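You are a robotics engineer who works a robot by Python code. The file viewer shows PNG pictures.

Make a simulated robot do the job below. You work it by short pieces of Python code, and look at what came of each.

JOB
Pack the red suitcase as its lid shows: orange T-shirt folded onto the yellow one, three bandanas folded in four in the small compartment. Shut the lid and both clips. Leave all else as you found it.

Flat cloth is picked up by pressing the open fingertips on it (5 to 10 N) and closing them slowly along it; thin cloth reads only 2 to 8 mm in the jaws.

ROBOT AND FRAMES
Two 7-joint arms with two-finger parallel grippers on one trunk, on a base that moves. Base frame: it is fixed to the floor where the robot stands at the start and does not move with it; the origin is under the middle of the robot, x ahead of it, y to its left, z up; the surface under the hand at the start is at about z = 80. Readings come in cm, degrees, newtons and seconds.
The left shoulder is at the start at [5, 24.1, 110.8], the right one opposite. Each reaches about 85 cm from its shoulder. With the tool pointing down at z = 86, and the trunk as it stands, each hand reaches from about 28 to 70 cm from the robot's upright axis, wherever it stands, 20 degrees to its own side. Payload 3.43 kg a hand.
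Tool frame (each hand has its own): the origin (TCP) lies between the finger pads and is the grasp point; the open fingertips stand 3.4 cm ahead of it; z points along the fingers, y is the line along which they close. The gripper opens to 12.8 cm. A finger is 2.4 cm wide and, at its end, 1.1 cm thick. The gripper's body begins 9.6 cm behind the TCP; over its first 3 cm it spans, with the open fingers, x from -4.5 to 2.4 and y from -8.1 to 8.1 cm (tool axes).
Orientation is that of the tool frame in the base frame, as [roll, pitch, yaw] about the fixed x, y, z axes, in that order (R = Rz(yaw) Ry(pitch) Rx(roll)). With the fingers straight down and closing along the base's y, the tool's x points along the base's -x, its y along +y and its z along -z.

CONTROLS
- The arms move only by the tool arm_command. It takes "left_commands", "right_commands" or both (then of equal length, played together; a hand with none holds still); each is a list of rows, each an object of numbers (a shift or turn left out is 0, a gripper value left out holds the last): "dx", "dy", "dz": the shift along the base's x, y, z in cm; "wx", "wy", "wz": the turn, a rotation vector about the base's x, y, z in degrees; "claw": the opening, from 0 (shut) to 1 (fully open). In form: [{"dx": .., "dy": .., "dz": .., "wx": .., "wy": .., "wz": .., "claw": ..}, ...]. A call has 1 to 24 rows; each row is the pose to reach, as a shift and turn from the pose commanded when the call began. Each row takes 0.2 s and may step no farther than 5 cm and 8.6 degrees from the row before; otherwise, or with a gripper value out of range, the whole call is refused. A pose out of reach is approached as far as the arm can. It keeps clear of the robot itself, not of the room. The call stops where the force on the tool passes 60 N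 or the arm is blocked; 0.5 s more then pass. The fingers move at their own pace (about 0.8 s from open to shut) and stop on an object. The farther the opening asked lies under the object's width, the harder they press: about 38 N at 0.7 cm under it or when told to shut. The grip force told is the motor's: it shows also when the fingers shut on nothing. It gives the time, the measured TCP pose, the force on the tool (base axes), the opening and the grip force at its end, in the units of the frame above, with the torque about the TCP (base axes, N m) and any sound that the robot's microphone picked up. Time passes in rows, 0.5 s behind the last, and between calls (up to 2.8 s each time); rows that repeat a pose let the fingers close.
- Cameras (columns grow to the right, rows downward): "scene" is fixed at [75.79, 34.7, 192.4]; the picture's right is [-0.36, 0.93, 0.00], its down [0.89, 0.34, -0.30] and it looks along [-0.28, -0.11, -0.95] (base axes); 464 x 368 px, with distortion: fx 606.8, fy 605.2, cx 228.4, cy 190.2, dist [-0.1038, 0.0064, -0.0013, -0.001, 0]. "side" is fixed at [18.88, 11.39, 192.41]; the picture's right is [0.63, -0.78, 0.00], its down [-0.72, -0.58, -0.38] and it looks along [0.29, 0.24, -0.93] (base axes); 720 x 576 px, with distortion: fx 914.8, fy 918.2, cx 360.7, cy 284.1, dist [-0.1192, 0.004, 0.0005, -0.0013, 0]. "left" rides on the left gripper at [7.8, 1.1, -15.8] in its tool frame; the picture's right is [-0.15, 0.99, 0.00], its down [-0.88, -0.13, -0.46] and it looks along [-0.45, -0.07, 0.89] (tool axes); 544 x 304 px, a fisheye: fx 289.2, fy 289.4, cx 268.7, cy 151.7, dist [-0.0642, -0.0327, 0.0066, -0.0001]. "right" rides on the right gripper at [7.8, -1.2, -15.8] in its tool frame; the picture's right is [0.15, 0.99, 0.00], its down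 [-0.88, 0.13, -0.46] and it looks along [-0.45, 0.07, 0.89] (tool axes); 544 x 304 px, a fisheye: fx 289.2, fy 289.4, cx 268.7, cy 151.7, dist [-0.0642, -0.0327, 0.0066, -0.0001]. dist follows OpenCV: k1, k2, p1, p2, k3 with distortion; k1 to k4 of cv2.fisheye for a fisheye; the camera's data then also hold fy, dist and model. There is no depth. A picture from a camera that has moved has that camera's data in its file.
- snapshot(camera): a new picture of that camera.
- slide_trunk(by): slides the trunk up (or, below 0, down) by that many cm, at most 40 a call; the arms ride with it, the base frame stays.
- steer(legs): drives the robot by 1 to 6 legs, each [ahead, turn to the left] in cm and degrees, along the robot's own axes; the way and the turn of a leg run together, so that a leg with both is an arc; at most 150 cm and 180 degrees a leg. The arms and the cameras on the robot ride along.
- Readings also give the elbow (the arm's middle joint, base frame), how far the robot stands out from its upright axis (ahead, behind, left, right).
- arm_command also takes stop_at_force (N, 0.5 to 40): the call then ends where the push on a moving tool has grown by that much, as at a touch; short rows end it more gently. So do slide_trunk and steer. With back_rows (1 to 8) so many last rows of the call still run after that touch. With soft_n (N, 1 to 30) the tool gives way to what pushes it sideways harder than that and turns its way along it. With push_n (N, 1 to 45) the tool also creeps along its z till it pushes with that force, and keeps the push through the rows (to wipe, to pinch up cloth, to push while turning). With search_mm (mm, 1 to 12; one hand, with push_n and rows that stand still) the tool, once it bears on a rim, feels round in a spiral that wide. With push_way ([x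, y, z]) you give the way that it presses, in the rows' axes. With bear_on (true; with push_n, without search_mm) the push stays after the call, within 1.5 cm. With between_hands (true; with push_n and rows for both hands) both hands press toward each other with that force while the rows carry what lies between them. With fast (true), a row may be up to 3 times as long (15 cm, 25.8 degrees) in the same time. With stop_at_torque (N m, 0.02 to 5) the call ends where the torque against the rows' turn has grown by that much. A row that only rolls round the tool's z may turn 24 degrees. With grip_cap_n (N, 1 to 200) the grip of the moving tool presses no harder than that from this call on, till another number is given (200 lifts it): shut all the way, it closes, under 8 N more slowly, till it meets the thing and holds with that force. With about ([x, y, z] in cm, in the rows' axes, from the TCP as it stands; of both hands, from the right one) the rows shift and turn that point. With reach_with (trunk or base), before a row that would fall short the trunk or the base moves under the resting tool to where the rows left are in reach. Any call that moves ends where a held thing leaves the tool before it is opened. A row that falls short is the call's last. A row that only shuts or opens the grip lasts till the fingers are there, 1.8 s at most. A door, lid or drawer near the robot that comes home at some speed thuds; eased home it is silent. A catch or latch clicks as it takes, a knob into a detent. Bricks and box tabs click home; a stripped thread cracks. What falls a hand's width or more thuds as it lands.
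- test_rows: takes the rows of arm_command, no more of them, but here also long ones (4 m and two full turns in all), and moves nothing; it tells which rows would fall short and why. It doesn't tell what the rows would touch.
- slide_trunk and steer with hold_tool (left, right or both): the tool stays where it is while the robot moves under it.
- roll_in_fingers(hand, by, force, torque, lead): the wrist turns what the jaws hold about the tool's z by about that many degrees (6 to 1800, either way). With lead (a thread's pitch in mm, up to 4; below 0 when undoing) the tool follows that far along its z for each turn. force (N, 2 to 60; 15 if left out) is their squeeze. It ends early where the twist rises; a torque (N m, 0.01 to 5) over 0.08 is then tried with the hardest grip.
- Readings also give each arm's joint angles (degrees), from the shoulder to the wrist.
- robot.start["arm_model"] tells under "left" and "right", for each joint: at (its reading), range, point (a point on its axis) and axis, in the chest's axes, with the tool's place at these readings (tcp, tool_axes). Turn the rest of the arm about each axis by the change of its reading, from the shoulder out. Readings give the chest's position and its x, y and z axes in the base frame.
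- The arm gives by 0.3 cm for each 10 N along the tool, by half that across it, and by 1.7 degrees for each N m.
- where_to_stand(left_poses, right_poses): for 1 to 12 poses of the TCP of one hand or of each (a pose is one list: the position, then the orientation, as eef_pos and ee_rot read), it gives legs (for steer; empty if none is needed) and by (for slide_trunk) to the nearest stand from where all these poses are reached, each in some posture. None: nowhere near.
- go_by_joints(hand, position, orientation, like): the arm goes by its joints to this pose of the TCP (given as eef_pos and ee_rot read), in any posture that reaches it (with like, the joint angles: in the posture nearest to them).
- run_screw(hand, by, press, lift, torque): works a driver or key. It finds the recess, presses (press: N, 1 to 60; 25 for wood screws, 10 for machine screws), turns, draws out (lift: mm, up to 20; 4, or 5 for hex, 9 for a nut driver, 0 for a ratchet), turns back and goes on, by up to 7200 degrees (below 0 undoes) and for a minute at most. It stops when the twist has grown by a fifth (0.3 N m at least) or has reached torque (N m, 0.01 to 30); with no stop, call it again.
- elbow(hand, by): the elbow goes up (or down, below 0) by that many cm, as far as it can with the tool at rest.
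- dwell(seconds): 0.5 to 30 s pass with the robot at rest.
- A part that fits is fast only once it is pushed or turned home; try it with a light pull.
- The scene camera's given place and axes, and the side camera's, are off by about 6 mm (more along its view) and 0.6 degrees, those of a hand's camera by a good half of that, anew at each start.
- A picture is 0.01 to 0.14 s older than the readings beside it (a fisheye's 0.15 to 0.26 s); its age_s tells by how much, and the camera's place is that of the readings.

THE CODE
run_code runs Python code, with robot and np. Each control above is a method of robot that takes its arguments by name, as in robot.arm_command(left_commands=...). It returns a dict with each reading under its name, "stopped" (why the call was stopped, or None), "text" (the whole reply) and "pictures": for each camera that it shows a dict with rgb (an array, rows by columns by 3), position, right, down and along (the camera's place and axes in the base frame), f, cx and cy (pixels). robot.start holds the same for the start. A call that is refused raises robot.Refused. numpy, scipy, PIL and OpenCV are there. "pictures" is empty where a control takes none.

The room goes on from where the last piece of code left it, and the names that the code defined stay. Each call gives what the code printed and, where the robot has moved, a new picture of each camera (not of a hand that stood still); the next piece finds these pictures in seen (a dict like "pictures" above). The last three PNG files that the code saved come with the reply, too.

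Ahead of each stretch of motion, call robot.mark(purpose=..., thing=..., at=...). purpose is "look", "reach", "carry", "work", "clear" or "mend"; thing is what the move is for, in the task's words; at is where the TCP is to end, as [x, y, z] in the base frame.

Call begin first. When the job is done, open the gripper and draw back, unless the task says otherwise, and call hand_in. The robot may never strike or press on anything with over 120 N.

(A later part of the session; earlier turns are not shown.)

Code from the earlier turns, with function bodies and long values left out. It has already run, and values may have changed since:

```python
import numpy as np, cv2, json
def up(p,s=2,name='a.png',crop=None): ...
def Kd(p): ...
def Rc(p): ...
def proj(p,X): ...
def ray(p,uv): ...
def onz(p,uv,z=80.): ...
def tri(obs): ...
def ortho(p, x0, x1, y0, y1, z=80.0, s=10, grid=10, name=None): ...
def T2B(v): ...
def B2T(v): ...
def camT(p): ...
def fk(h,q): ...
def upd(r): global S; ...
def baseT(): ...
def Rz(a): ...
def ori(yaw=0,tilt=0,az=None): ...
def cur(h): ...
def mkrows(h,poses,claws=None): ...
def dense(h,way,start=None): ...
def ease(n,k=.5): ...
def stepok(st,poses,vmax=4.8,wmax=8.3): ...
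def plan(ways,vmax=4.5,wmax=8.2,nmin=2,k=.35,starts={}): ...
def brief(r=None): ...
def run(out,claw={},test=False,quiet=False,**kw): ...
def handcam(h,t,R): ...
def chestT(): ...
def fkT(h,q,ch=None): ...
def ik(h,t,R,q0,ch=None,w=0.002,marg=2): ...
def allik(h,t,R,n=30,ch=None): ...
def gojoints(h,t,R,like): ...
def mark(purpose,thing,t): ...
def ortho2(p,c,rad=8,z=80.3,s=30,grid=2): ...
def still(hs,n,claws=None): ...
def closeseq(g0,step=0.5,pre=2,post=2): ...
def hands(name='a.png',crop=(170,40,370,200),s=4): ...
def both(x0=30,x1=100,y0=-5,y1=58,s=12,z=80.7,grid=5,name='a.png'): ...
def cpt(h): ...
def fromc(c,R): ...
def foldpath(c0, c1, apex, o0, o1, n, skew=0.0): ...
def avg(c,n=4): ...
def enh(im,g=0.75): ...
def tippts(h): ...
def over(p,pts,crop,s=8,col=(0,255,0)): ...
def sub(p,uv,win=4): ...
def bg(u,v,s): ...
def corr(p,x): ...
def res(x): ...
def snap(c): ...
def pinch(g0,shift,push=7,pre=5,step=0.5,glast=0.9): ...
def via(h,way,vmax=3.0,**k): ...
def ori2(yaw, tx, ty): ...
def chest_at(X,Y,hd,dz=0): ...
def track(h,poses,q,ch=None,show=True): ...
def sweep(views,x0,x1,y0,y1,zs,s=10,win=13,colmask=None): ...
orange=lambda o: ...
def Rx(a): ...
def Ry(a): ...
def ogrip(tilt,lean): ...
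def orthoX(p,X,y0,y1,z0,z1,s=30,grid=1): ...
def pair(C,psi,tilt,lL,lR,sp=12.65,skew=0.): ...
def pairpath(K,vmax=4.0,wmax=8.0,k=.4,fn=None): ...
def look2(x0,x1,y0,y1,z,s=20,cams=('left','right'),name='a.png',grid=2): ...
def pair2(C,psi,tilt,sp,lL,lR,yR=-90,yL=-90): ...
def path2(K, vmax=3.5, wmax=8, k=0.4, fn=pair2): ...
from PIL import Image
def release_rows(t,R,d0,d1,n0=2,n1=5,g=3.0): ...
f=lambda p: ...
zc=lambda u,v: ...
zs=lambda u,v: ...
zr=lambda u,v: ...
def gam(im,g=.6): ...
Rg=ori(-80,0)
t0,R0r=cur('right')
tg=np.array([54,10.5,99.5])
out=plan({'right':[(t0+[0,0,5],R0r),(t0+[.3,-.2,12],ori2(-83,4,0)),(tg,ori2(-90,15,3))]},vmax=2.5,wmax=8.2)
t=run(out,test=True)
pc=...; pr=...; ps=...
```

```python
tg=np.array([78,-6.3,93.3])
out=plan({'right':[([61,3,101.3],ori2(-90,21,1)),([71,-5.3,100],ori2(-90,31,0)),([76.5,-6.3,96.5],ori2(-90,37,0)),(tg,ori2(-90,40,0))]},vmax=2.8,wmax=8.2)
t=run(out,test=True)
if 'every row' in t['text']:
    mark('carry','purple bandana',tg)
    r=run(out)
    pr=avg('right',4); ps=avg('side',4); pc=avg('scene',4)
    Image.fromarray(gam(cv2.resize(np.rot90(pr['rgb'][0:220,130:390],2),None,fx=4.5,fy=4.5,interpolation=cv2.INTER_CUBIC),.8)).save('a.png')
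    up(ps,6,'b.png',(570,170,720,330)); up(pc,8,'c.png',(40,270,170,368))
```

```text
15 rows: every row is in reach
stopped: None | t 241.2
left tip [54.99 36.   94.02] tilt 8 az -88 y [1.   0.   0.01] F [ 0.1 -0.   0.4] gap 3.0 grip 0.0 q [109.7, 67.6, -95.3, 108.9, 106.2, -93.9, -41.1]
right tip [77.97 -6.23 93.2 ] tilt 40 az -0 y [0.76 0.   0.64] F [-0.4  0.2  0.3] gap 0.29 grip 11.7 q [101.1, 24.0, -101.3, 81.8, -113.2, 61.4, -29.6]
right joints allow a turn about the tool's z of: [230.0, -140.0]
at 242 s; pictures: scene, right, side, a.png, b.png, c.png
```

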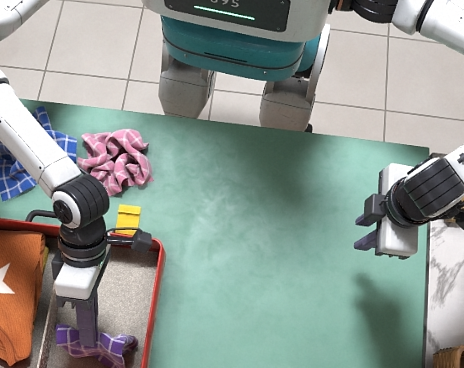

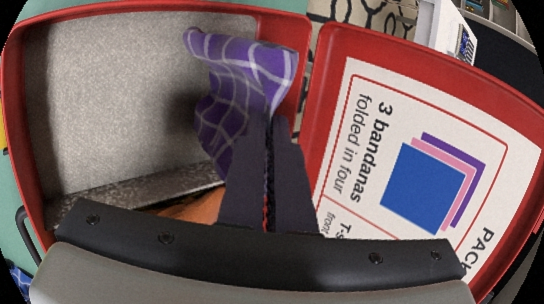

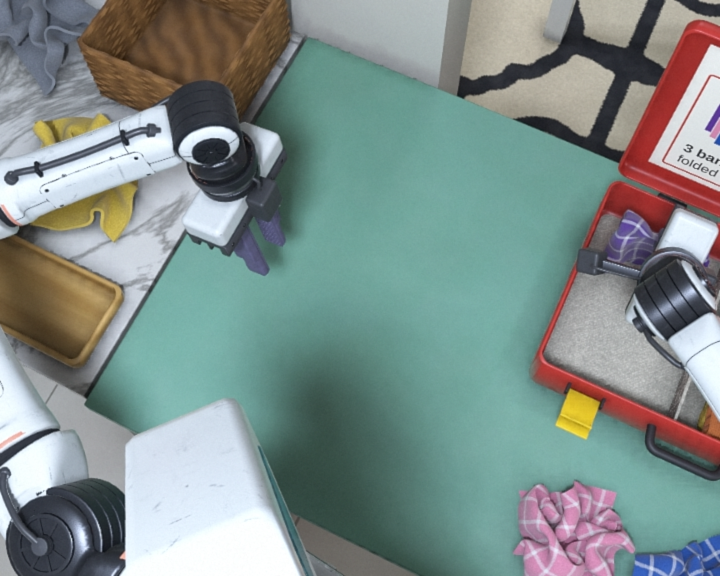

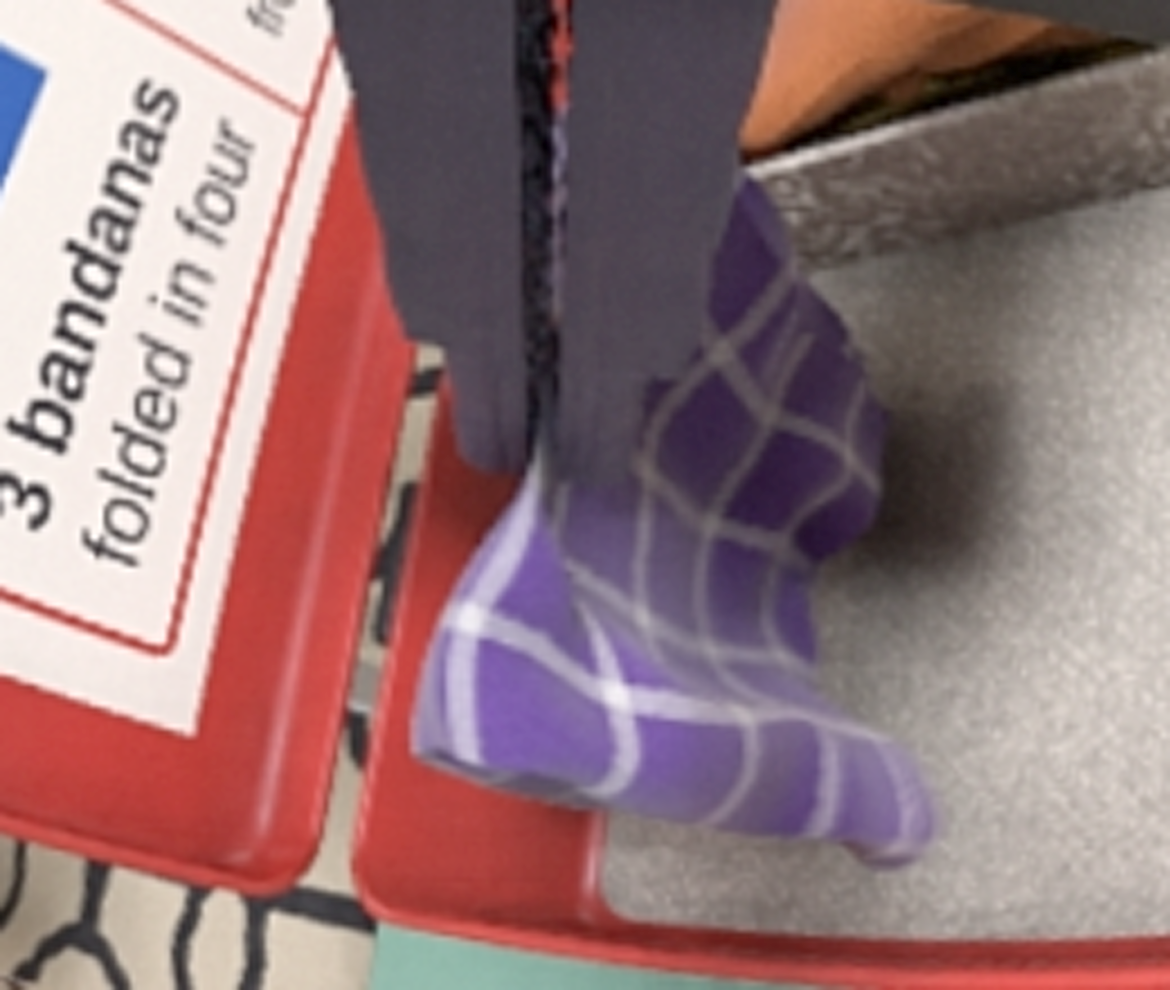

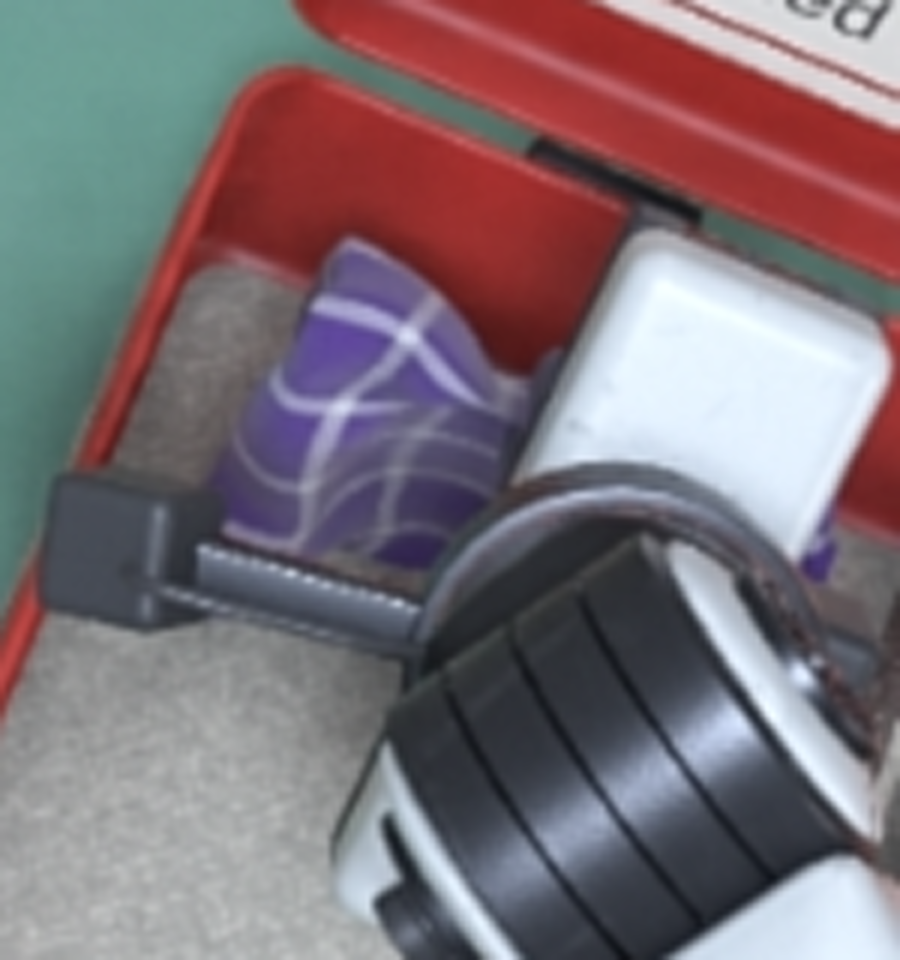

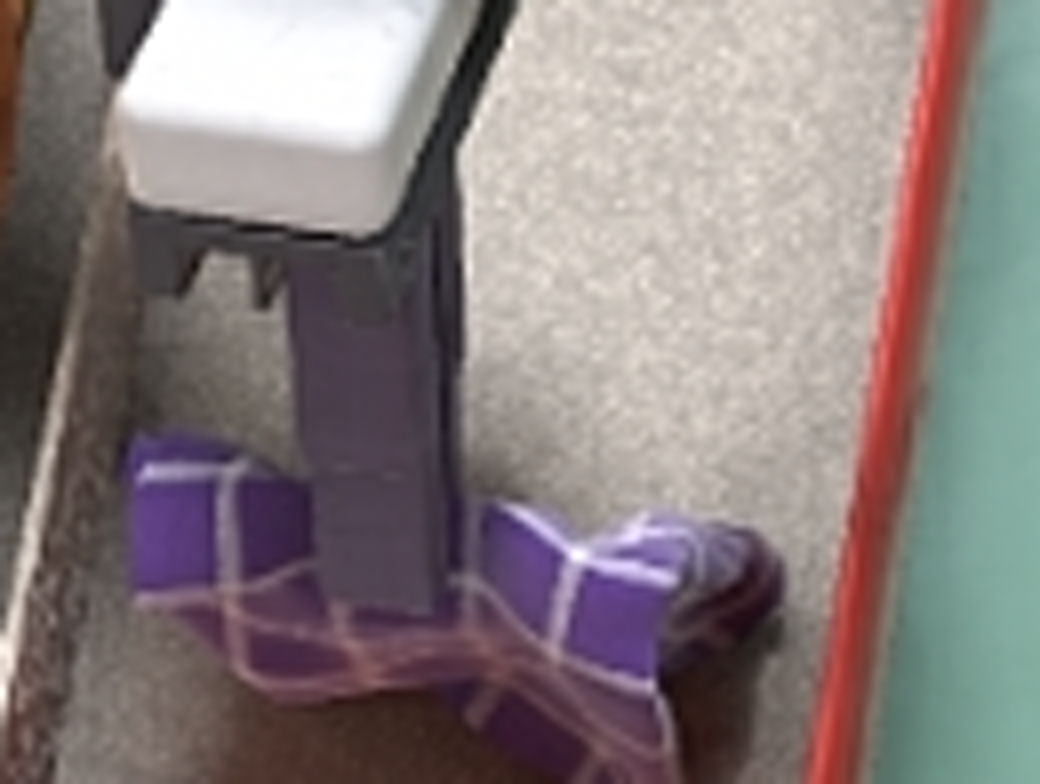

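```python
zr=lambda u,v:(389-((u+.5)/4.5-.5),219-((v+.5)/4.5-.5)); zc=lambda u,v:(40+(u+.5)/8-.5,270+(v+.5)/8-.5); zs=lambda u,v:(570+(u+.5)/6-.5,170+(v+.5)/6-.5)
print(tri([(pr,zr(905,860)),(pc,zc(782,600))]))
print(tri([(pr,zr(752,715)),(ps,zs(325,425))]), tri([(pr,zr(612,690)),(ps,zs(342,408))]),tri([(pr,zr(465,618)),(ps,zs(408,337)),(pc,zc(573,555))]))
print([onz(pr,zr(880,490),z).round(1) for z in (83,85,87)])
```

```text
(array([76.9926145 , -0.20933521, 80.88279249]), [0.16, 0.16])
(array([78.27645794, -2.31738524, 86.96102091]), [0.59, 0.59]) (array([76.01226343, -1.64593584, 93.16574971]), [0.08, 0.08]) (array([77.20686323, -2.20072558, 94.91830752]), [0.12, 0.15, 0.04])
[array([77.4, -8.4, 83. ]), array([76.4, -7.6, 85. ]), array([75.4, -6.7, 87. ])]
at 242 s; pictures: none, as the robot has not moved
```

```python
tg=np.array([67.3,-6.5,82.5])
out=plan({'right':[([76.6,-6.4,91.6],ori2(-90,40,0)),([73.4,-6.5,89.3],ori2(-90,39,0)),([70.0,-6.5,85.8],ori2(-90,33,0)),(tg,ori2(-90,26,0))]},vmax=1.4,wmax=8.2)
t=run(out,test=True)
if 'every row' in t['text']:
    mark('carry','purple bandana',tg)
    r=run(out)
    pr=avg('right',4); ps=avg('side',4); pc=avg('scene',4)
    Image.fromarray(gam(cv2.resize(np.rot90(pr['rgb'][0:220,170:430],2),None,fx=4.5,fy=4.5,interpolation=cv2.INTER_CUBIC),.8)).save('a.png')
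    Image.fromarray(enh(np.hstack([ortho(p,56,88,-18,6,z=81.5,s=22,grid=2) for p in (ps,pc,pr)]))).save('b.png')
    up(pc,8,'c.png',(40,250,170,368))
```

```text
13 rows: every row is in reach
stopped: None | t 244.5
left tip [54.98 35.99 94.02] tilt 8 az -88 y [1. 0. 0.] F [ 0.8 -0.1  0.6] gap 3.0 grip 0.1 q [109.7, 67.5, -95.2, 108.9, 106.3, -94.0, -41.1]
right tip [67.33 -6.57 82.55] tilt 26 az 1 y [0.9  0.   0.44] F [0.1 0.2 1. ] gap 0.29 grip 11.5 q [96.5, 29.8, -105.7, 96.2, -109.9, 64.8, -23.4]
right joints allow a turn about the tool's z of: [230.0, -150.0]
at 245 s; pictures: scene, right, side, a.png, b.png, c.png
```

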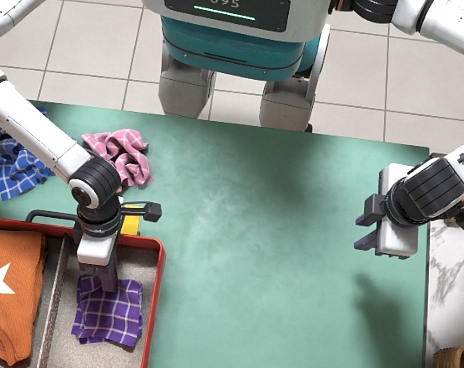

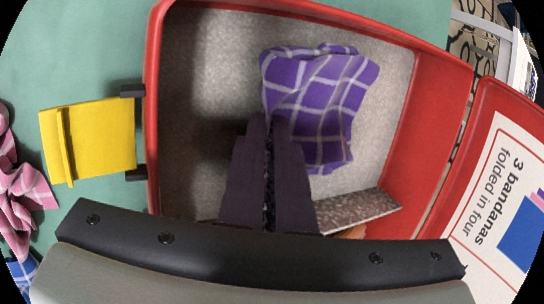

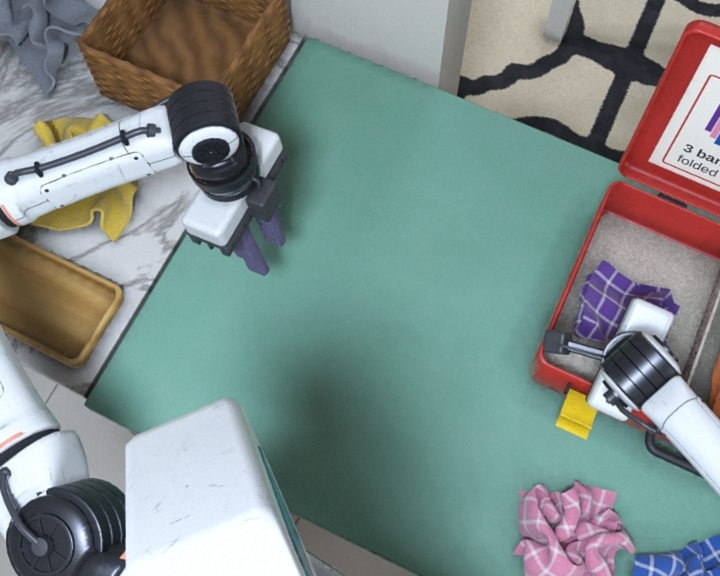

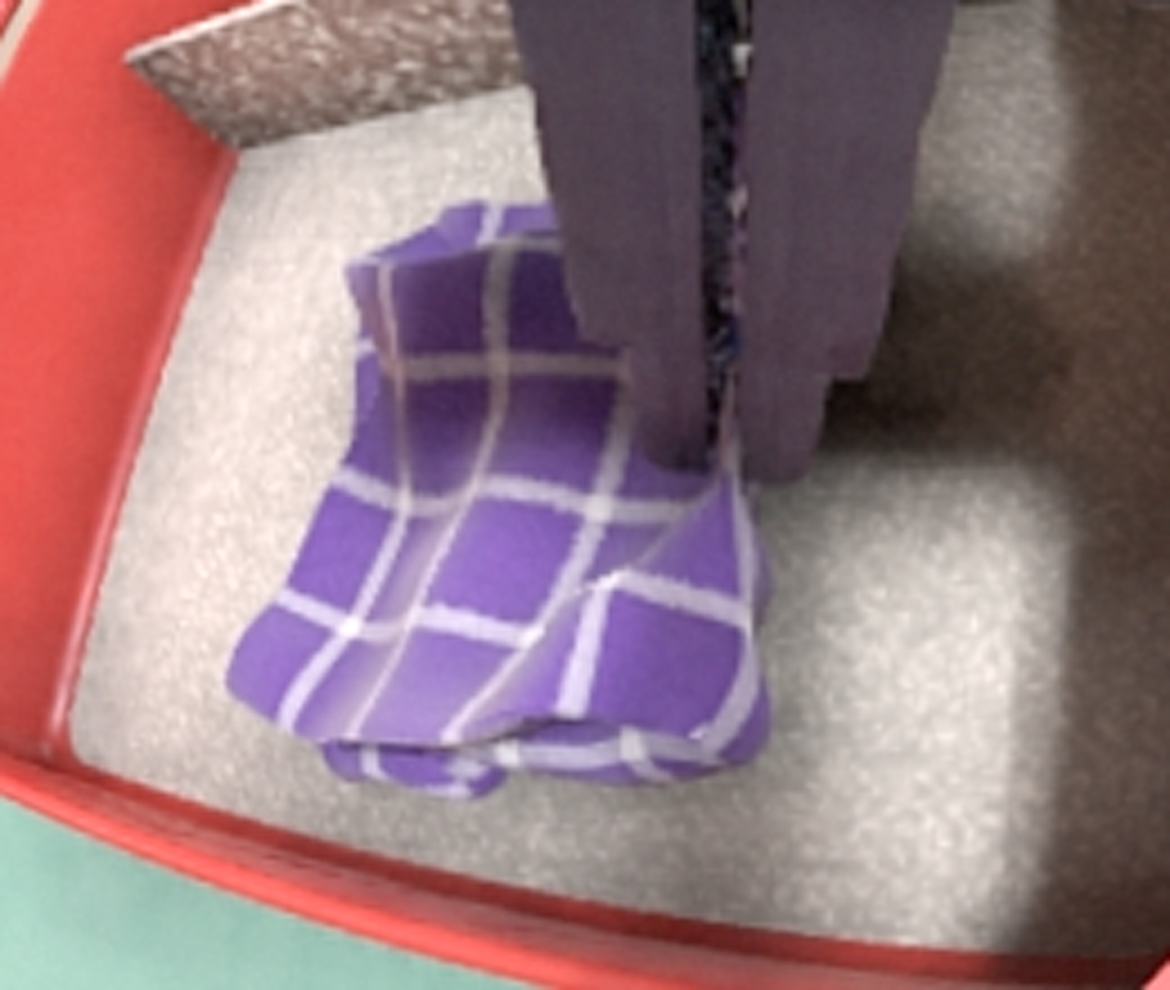

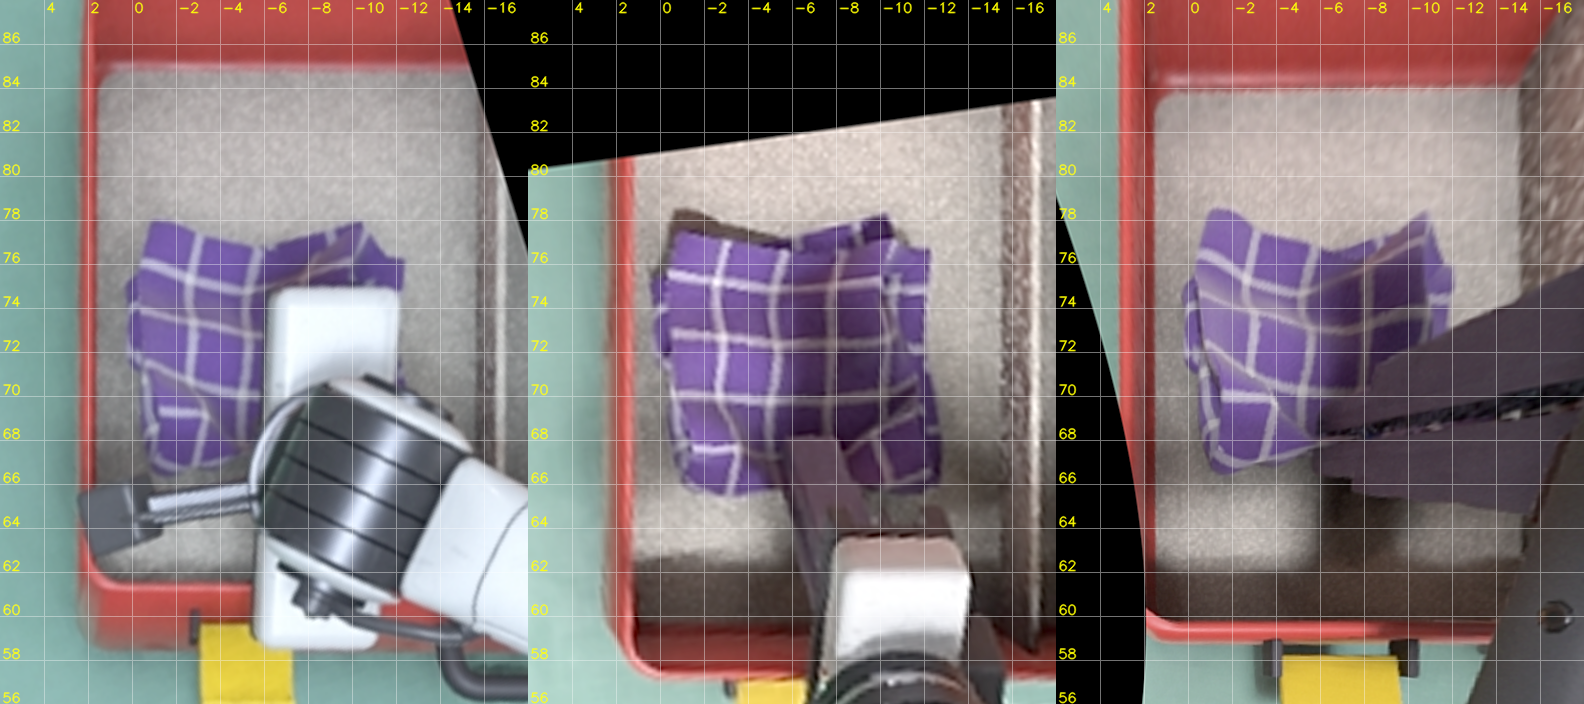

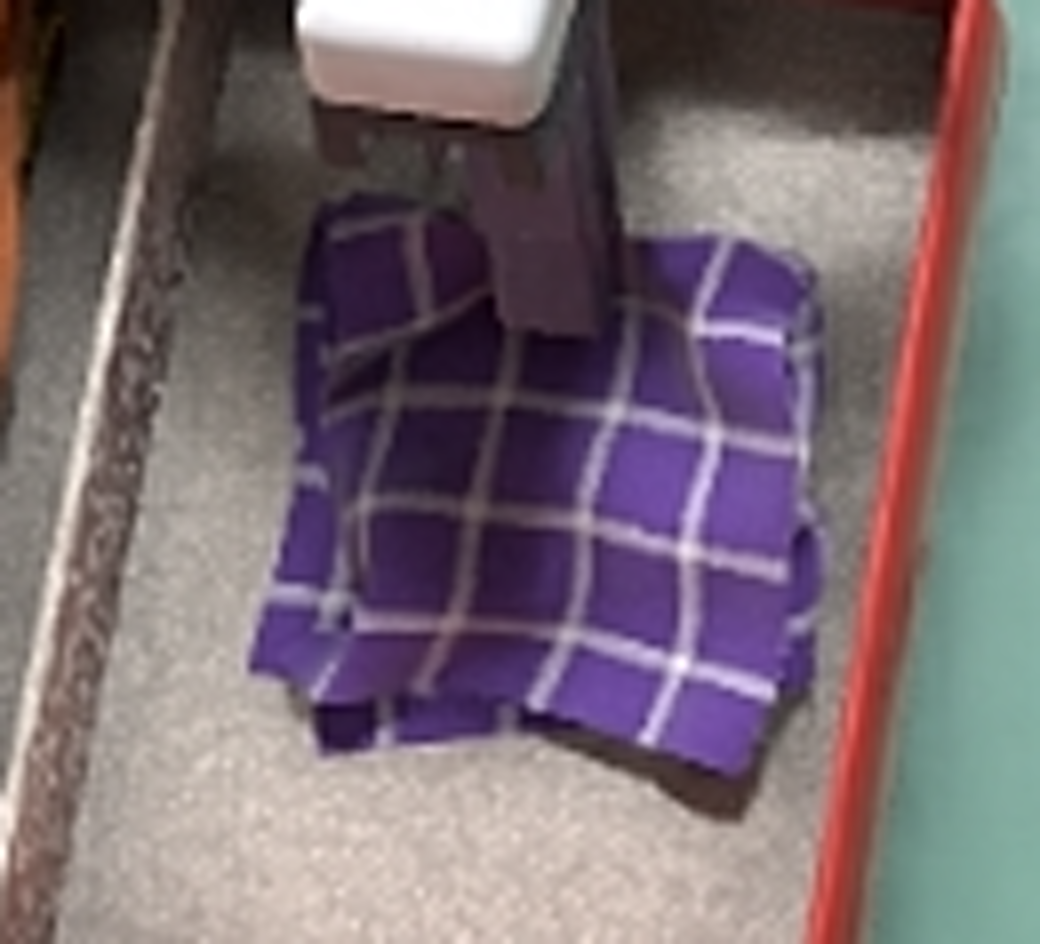

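```python
t0,R0r=cur('right'); ax=R0r[:,2]
way=[(t0+[0,0,-.2],R0r)]*3; cl=[1.4/12.8,2.2/12.8,2.2/12.8]
tg=np.array([66.5,-6.5,90])
o2=plan({'right':[(t0-ax*3,R0r),(tg,ori2(-90,12,0))]},starts={'right':way[-1]},vmax=1.8)
out={'right':way+o2['right']}; cl+=[2.2/12.8]*len(o2['right'])
mark('clear','purple bandana',tg)
r=run(out,claw={'right':cl})
pr=avg('right',4); ps=avg('side',4); pc=avg('scene',4)
Image.fromarray(gam(cv2.resize(np.rot90(pr['rgb'][0:220,170:430],2),None,fx=4.5,fy=4.5,interpolation=cv2.INTER_CUBIC),.8)).save('a.png')
Image.fromarray(enh(np.hstack([ortho(p,56,88,-18,6,z=82,s=22,grid=2) for p in (ps,pc,pr)]))).save('b.png')
up(pc,8,'c.png',(40,250,170,368))
```

```text
stopped: None | t 246.8
left tip [55.   36.01 94.  ] tilt 8 az -88 y [1. 0. 0.] F [ 1.1 -0.2  0.2] gap 3.0 grip 0.1 q [109.7, 67.6, -95.3, 109.0, 106.2, -93.9, -41.1]
right tip [66.45 -6.46 90.03] tilt 12 az 0 y [ 0.98 -0.    0.2 ] F [-1.1 -0.6 -2.7] gap 2.19 grip 0.0 q [102.9, 24.0, -99.5, 80.2, -86.5, 80.2, -40.3]
right joints allow a turn about the tool's z of: [210.0, -130.0]
at 247 s; pictures: scene, right, side, a.png, b.png, c.png
```

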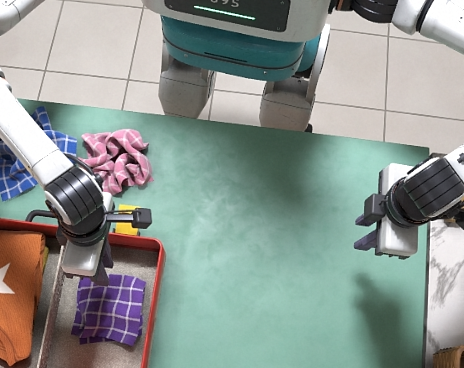

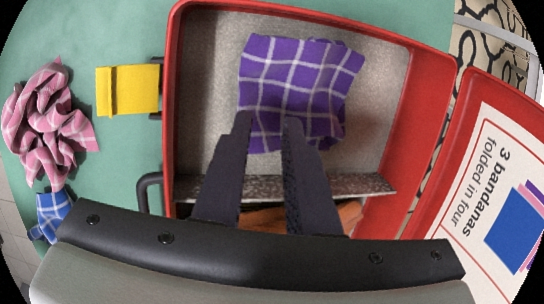

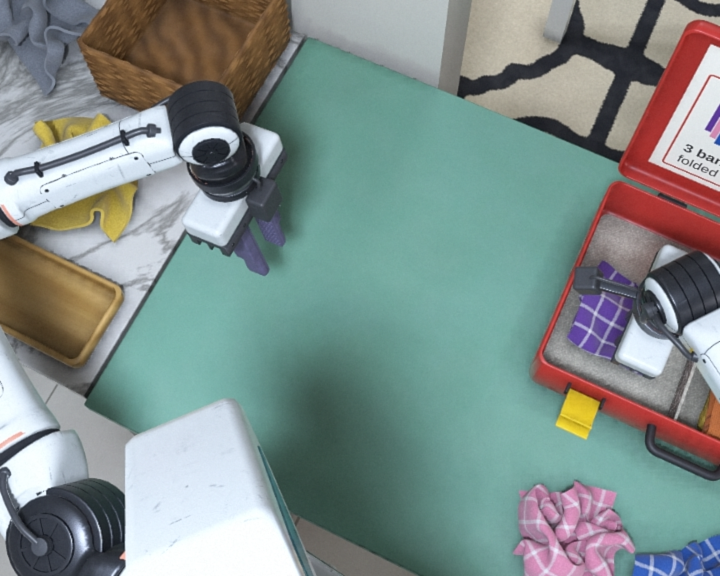

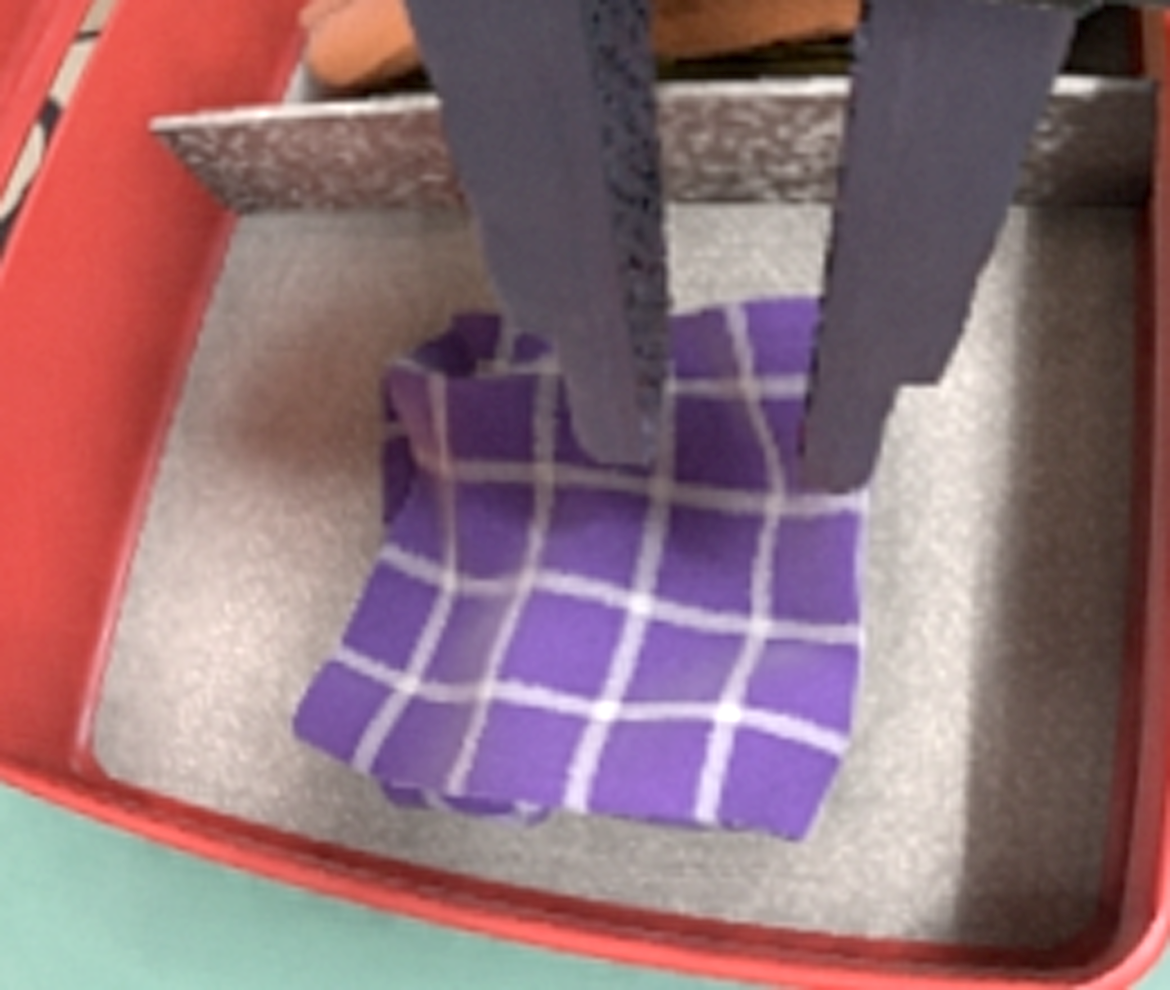

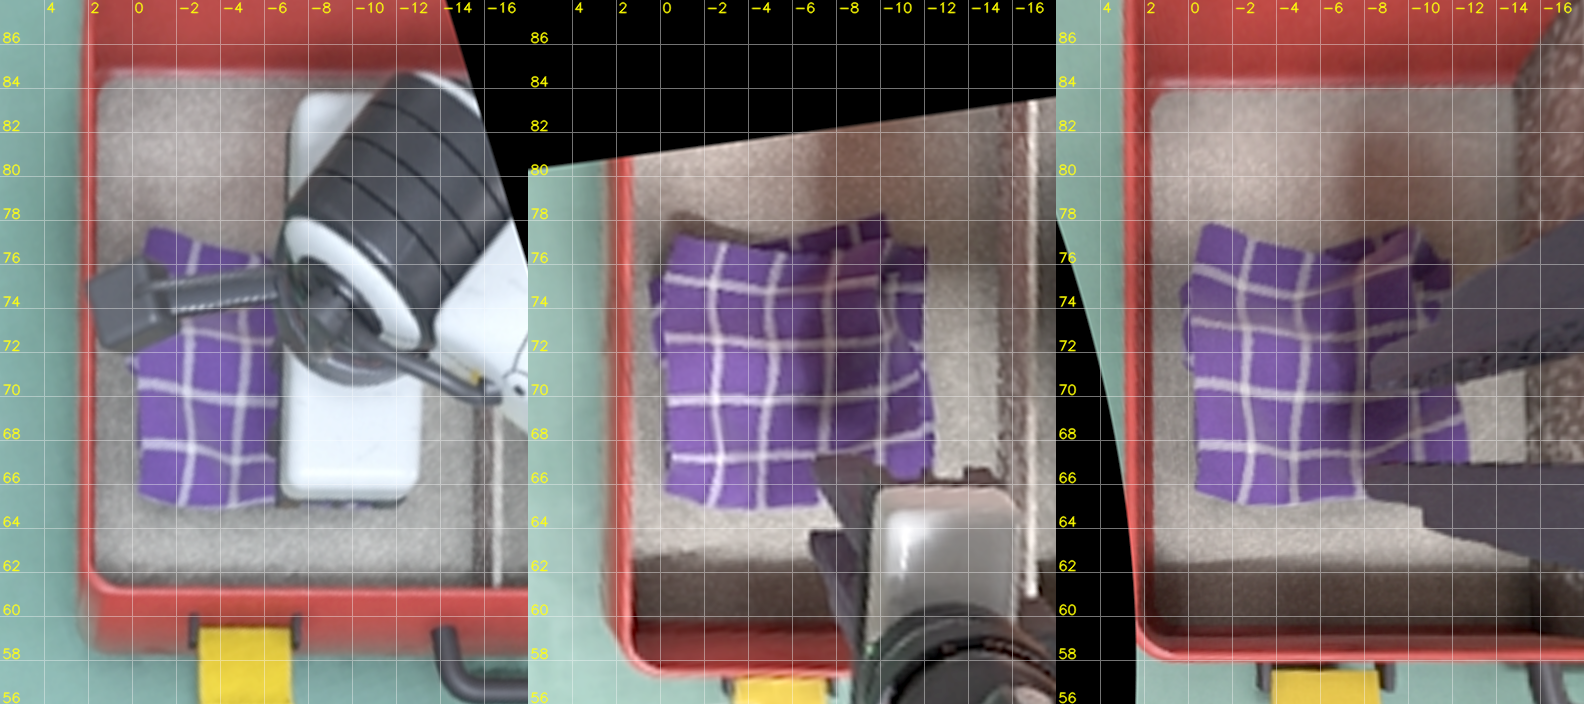

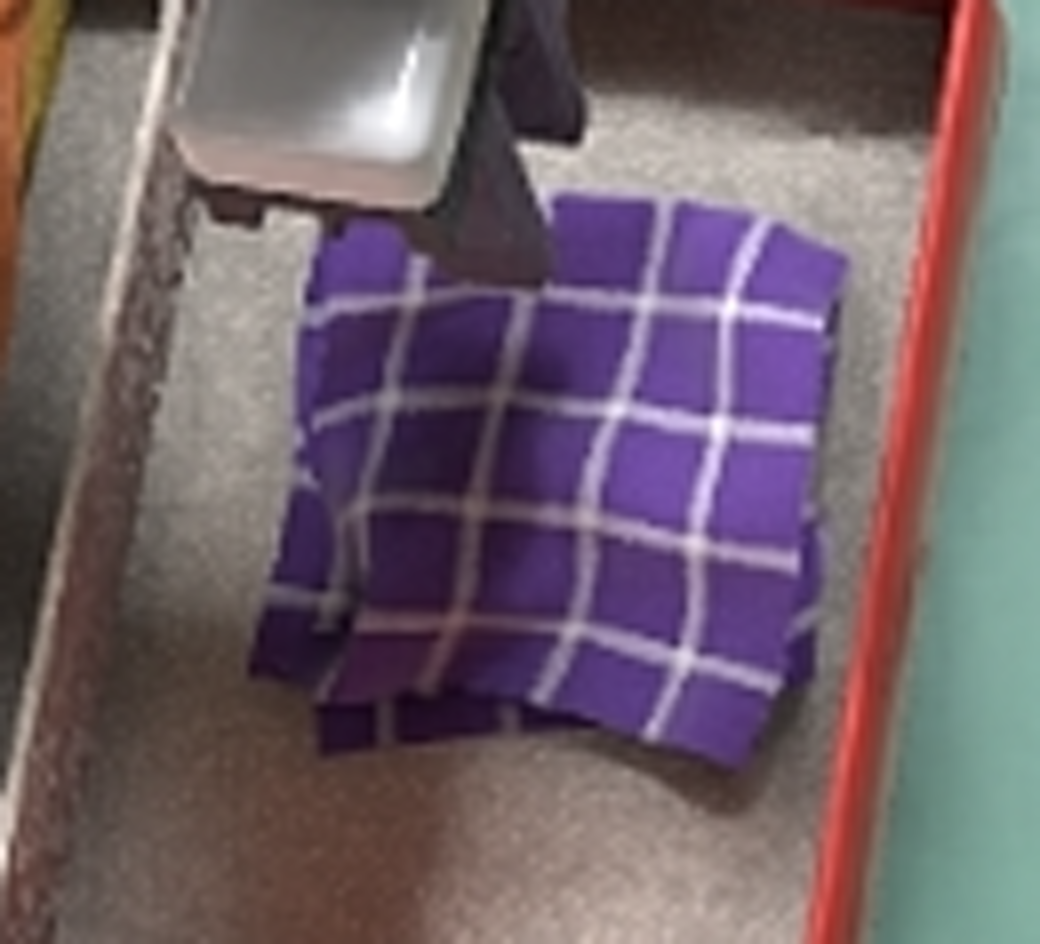

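```python
zr=lambda u,v:(429-((u+.5)/4.5-.5),219-((v+.5)/4.5-.5)); zc=lambda u,v:(40+(u+.5)/8-.5,250+(v+.5)/8-.5)
A=[[(682,667),(572,635),(455,622)],[(698,548),(590,520),(475,510),(362,508)],[(720,425),(618,410),(503,397)],[(730,310),(648,300),(520,295),(412,298)]]
B=[[(410,683),(450,582),(440,468)],[(490,688),(528,578),(545,473),(545,370)],[(603,710),(640,602),(660,490)],[(728,712),(758,627),(778,500),(750,385)]]
for a_,b_ in zip(A,B):
    print(' | '.join('%.1f %.1f %.1f (%.1f)'%(*q[0],max(q[1])) for q in [tri([(pc,zc(*u)),(pr,zr(*v))]) for u,v in zip(a_,b_)]))
zz,sc=sweep([pr,pc],62,80,-14,2,np.arange(80.4,86,.2),s=10,win=15)
np.set_printoptions(linewidth=200)
print(np.where(sc>.45,zz,0)[5::10,5::10].round(1))
```

```text
75.3 -2.6 81.5 (0.0) | 74.9 -5.2 81.3 (0.0) | 75.0 -7.5 82.8 (0.0)
72.7 -2.5 82.8 (0.1) | 72.4 -5.0 82.7 (0.1) | 72.5 -7.6 82.7 (0.1) | 72.8 -10.0 83.2 (0.0)
69.9 -2.3 83.2 (0.1) | 69.8 -4.9 82.5 (0.1) | 69.9 -7.5 82.4 (0.1)
67.4 -2.6 83.2 (0.1) | 67.2 -4.7 82.3 (0.1) | 67.4 -7.7 81.6 (0.1) | 68.0 -9.8 83.3 (0.1)
[[82.  80.8 81.  81.  81.   0.  80.8 80.8 81.  81.  81.  81.2 81.2  0.  81.  81. ]
 [81.8 81.  81.  81.2  0.   0.  81.   0.  81.  81.  81.2 81.2  0.   0.   0.  81. ]
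 [81.8 81.2  0.   0.   0.   0.   0.   0.   0.  81.  81.2  0.   0.   0.  81.  81. ]
 [81.4  0.   0.   0.   0.   0.   0.   0.   0.  81.4 81.4  0.   0.  81.2 81.2 81. ]
 [81.4  0.   0.  82.4 81.8 81.6 81.6 81.8  0.   0.   0.   0.   0.  81.4 81.2 81.2]
 [81.8  0.   0.  82.4 81.8 81.8 81.6 81.8 82.4 83.  83.2  0.   0.  81.4 81.4  0. ]
 [81.8 81.8  0.  83.2 83.   0.   0.  82.8 82.8 83.  83.2  0.   0.   0.   0.   0. ]
 [82.2 83.4 83.4 83.2 83.  83.  83.  82.8 82.8 83.  83.2 83.4  0.   0.   0.   0. ]
 [82.4 83.4 83.4 83.2 83.  83.  82.8 82.8 82.8 83.   0.   0.   0.   0.   0.   0. ]
 [82.4 83.6 83.6 83.4 83.  82.6 82.6 82.4 82.4 82.4  0.   0.   0.   0.   0.   0. ]
 [82.  81.  83.6 83.4 83.  82.6 82.4 82.2 82.2 82.4 82.2  0.   0.   0.   0.   0. ]
 [82.  81.4 83.6 83.6 83.2 82.8 82.4 82.2 82.2 82.4 82.4 83.2 83.2 83.2  0.   0. ]
 [82.  81.6 83.6 83.6 83.4 82.8 82.4 82.2 82.   0.   0.   0.  83.4  0.   0.   0. ]
 [81.8 81.8 83.6 83.4 83.2 82.8  0.  82.2  0.   0.   0.   0.   0.   0.  84.   0. ]
 [81.8 82.4 82.4 82.  81.8 82.6 83.2  0.   0.   0.   0.   0.   0.   0.   0.   0. ]
 [81.6 81.4 80.8 82.  82.2 82.6 83.2  0.   0.   0.   0.   0.   0.   0.   0.   0. ]
 [81.2 80.6 80.4 80.4 80.4 82.4 82.4 82.2  0.   0.   0.   0.   0.   0.   0.   0. ]
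 [80.8 80.4 80.4 80.4 82.8 82.4 82.2 82.   0.   0.   0.   0.   0.   0.   0.   0. ]]
at 247 s; pictures: none, as the robot has not moved
```

```python
pr=avg('right',8); ps=avg('side',8); pc=avg('scene',8)
Image.fromarray(enh(np.hstack([ortho(p,32,54,-21,1,z=80.8,s=36,grid=2) for p in (ps,pc)]))).save('a.png')
Image.fromarray(enh(ortho(pr,32,54,-21,1,z=80.8,s=45,grid=2))).save('b.png')
Image.fromarray(cv2.resize(ps['rgb'][470:576,505:645],None,fx=9,fy=9,interpolation=cv2.INTER_CUBIC)).save('c.png')
```

```text
at 247 s; pictures: a.png, b.png, c.png
```

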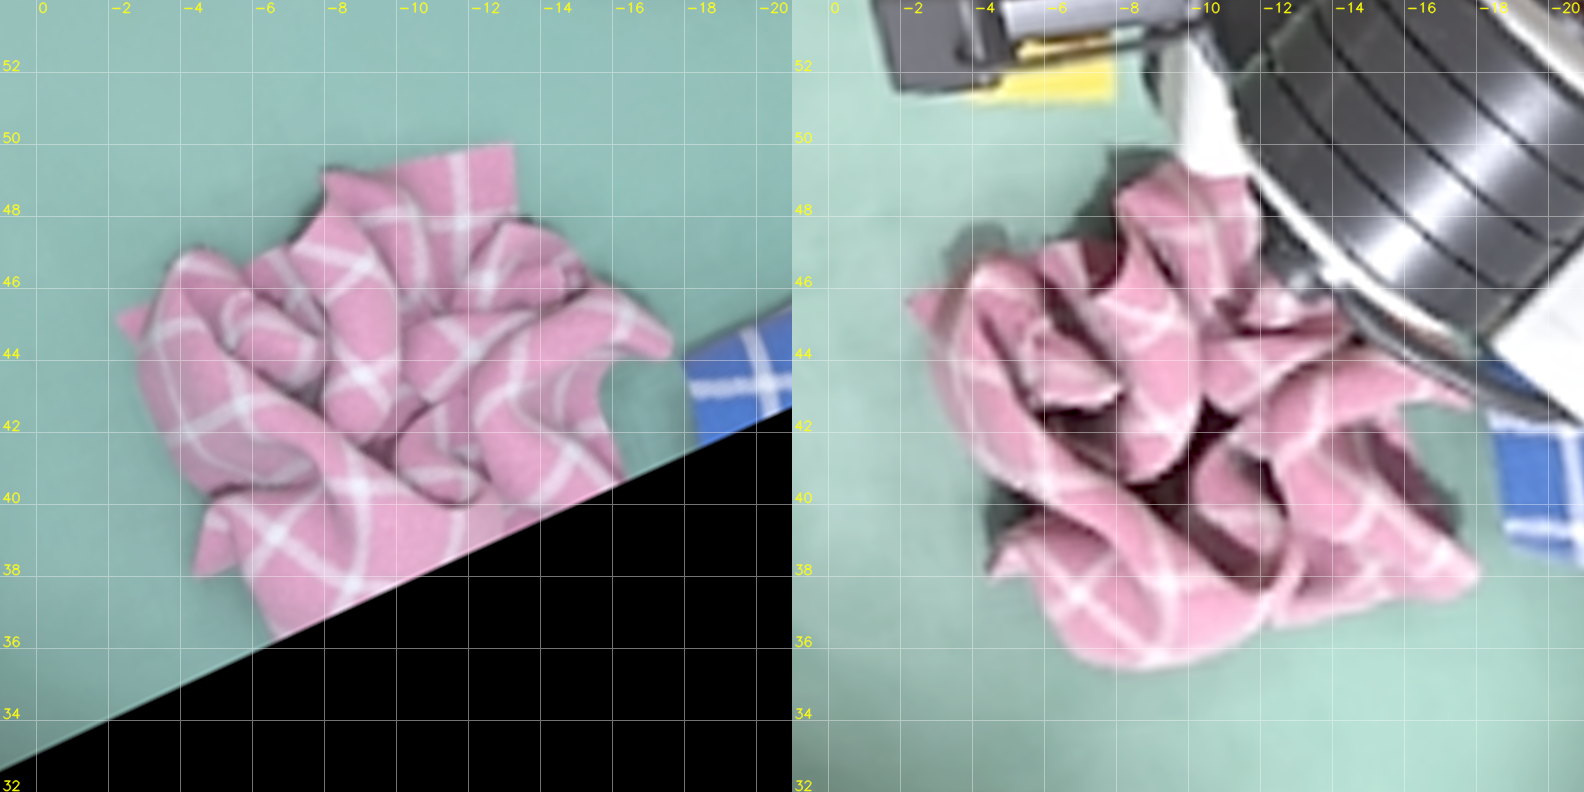

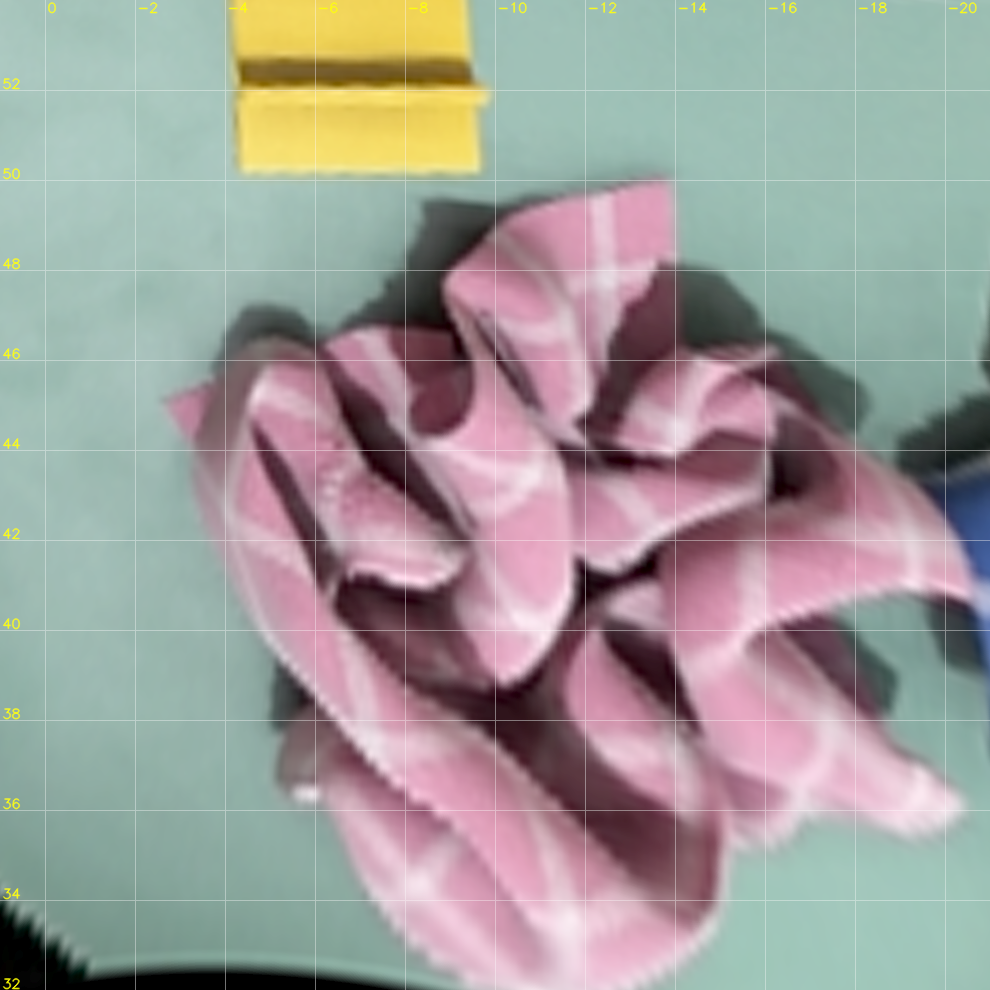

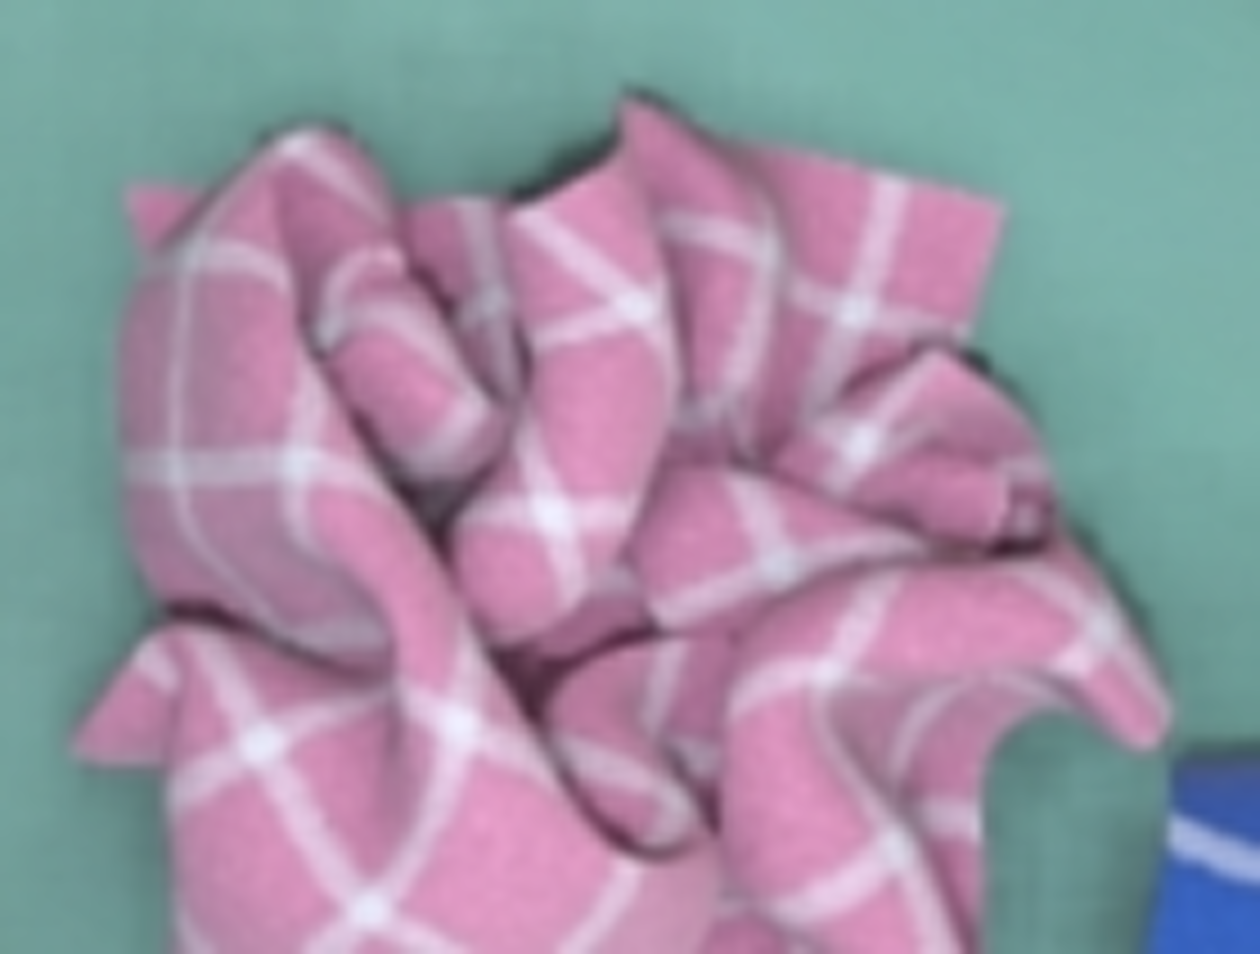

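```python
tg=np.array([47.9,-11.3,85.5])
out=plan({'right':[([63,-7.3,92.5],ori2(-90,8,0)),([53,-10.3,92],ori2(-90,2,0)),([48.3,-11.2,89],ori2(-90,-2,0)),(tg,ori2(-90,-3,0))]},vmax=3.2)
t=run(out,test=True)
if 'every row' in t['text']:
    mark('reach','pink bandana',[47.8,-11.3,80.7])
    r=run(out,claw={'right':2.8/12.8})
    pr=avg('right',6)
    Image.fromarray(gam(cv2.resize(np.rot90(pr['rgb'][0:220,130:370],1),None,fx=5,fy=5,interpolation=cv2.INTER_CUBIC),1.0)).save('a.png')
    Image.fromarray(enh(ortho(pr,40,54,-19,-3,z=80.3,s=60,grid=1))).save('b.png')
```

```text
9 rows: every row is in reach
stopped: None | t 249.1
left tip [54.99 36.   94.02] tilt 8 az -88 y [1.   0.   0.01] F [ 0.6 -0.4  0.3] gap 3.0 grip 0.1 q [109.7, 67.5, -95.2, 108.9, 106.3, -94.0, -41.1]
right tip [ 47.89 -11.37  85.44] tilt 3 az -178 y [ 1.    0.   -0.05] F [-0.1 -2.5  1.4] gap 2.79 grip 0.1 q [102.2, 44.3, -101.6, 113.2, -80.4, 85.4, -28.9]
right joints allow a turn about the tool's z of: [200.0, -140.0]
at 249 s; pictures: scene, right, side, a.png, b.png
```

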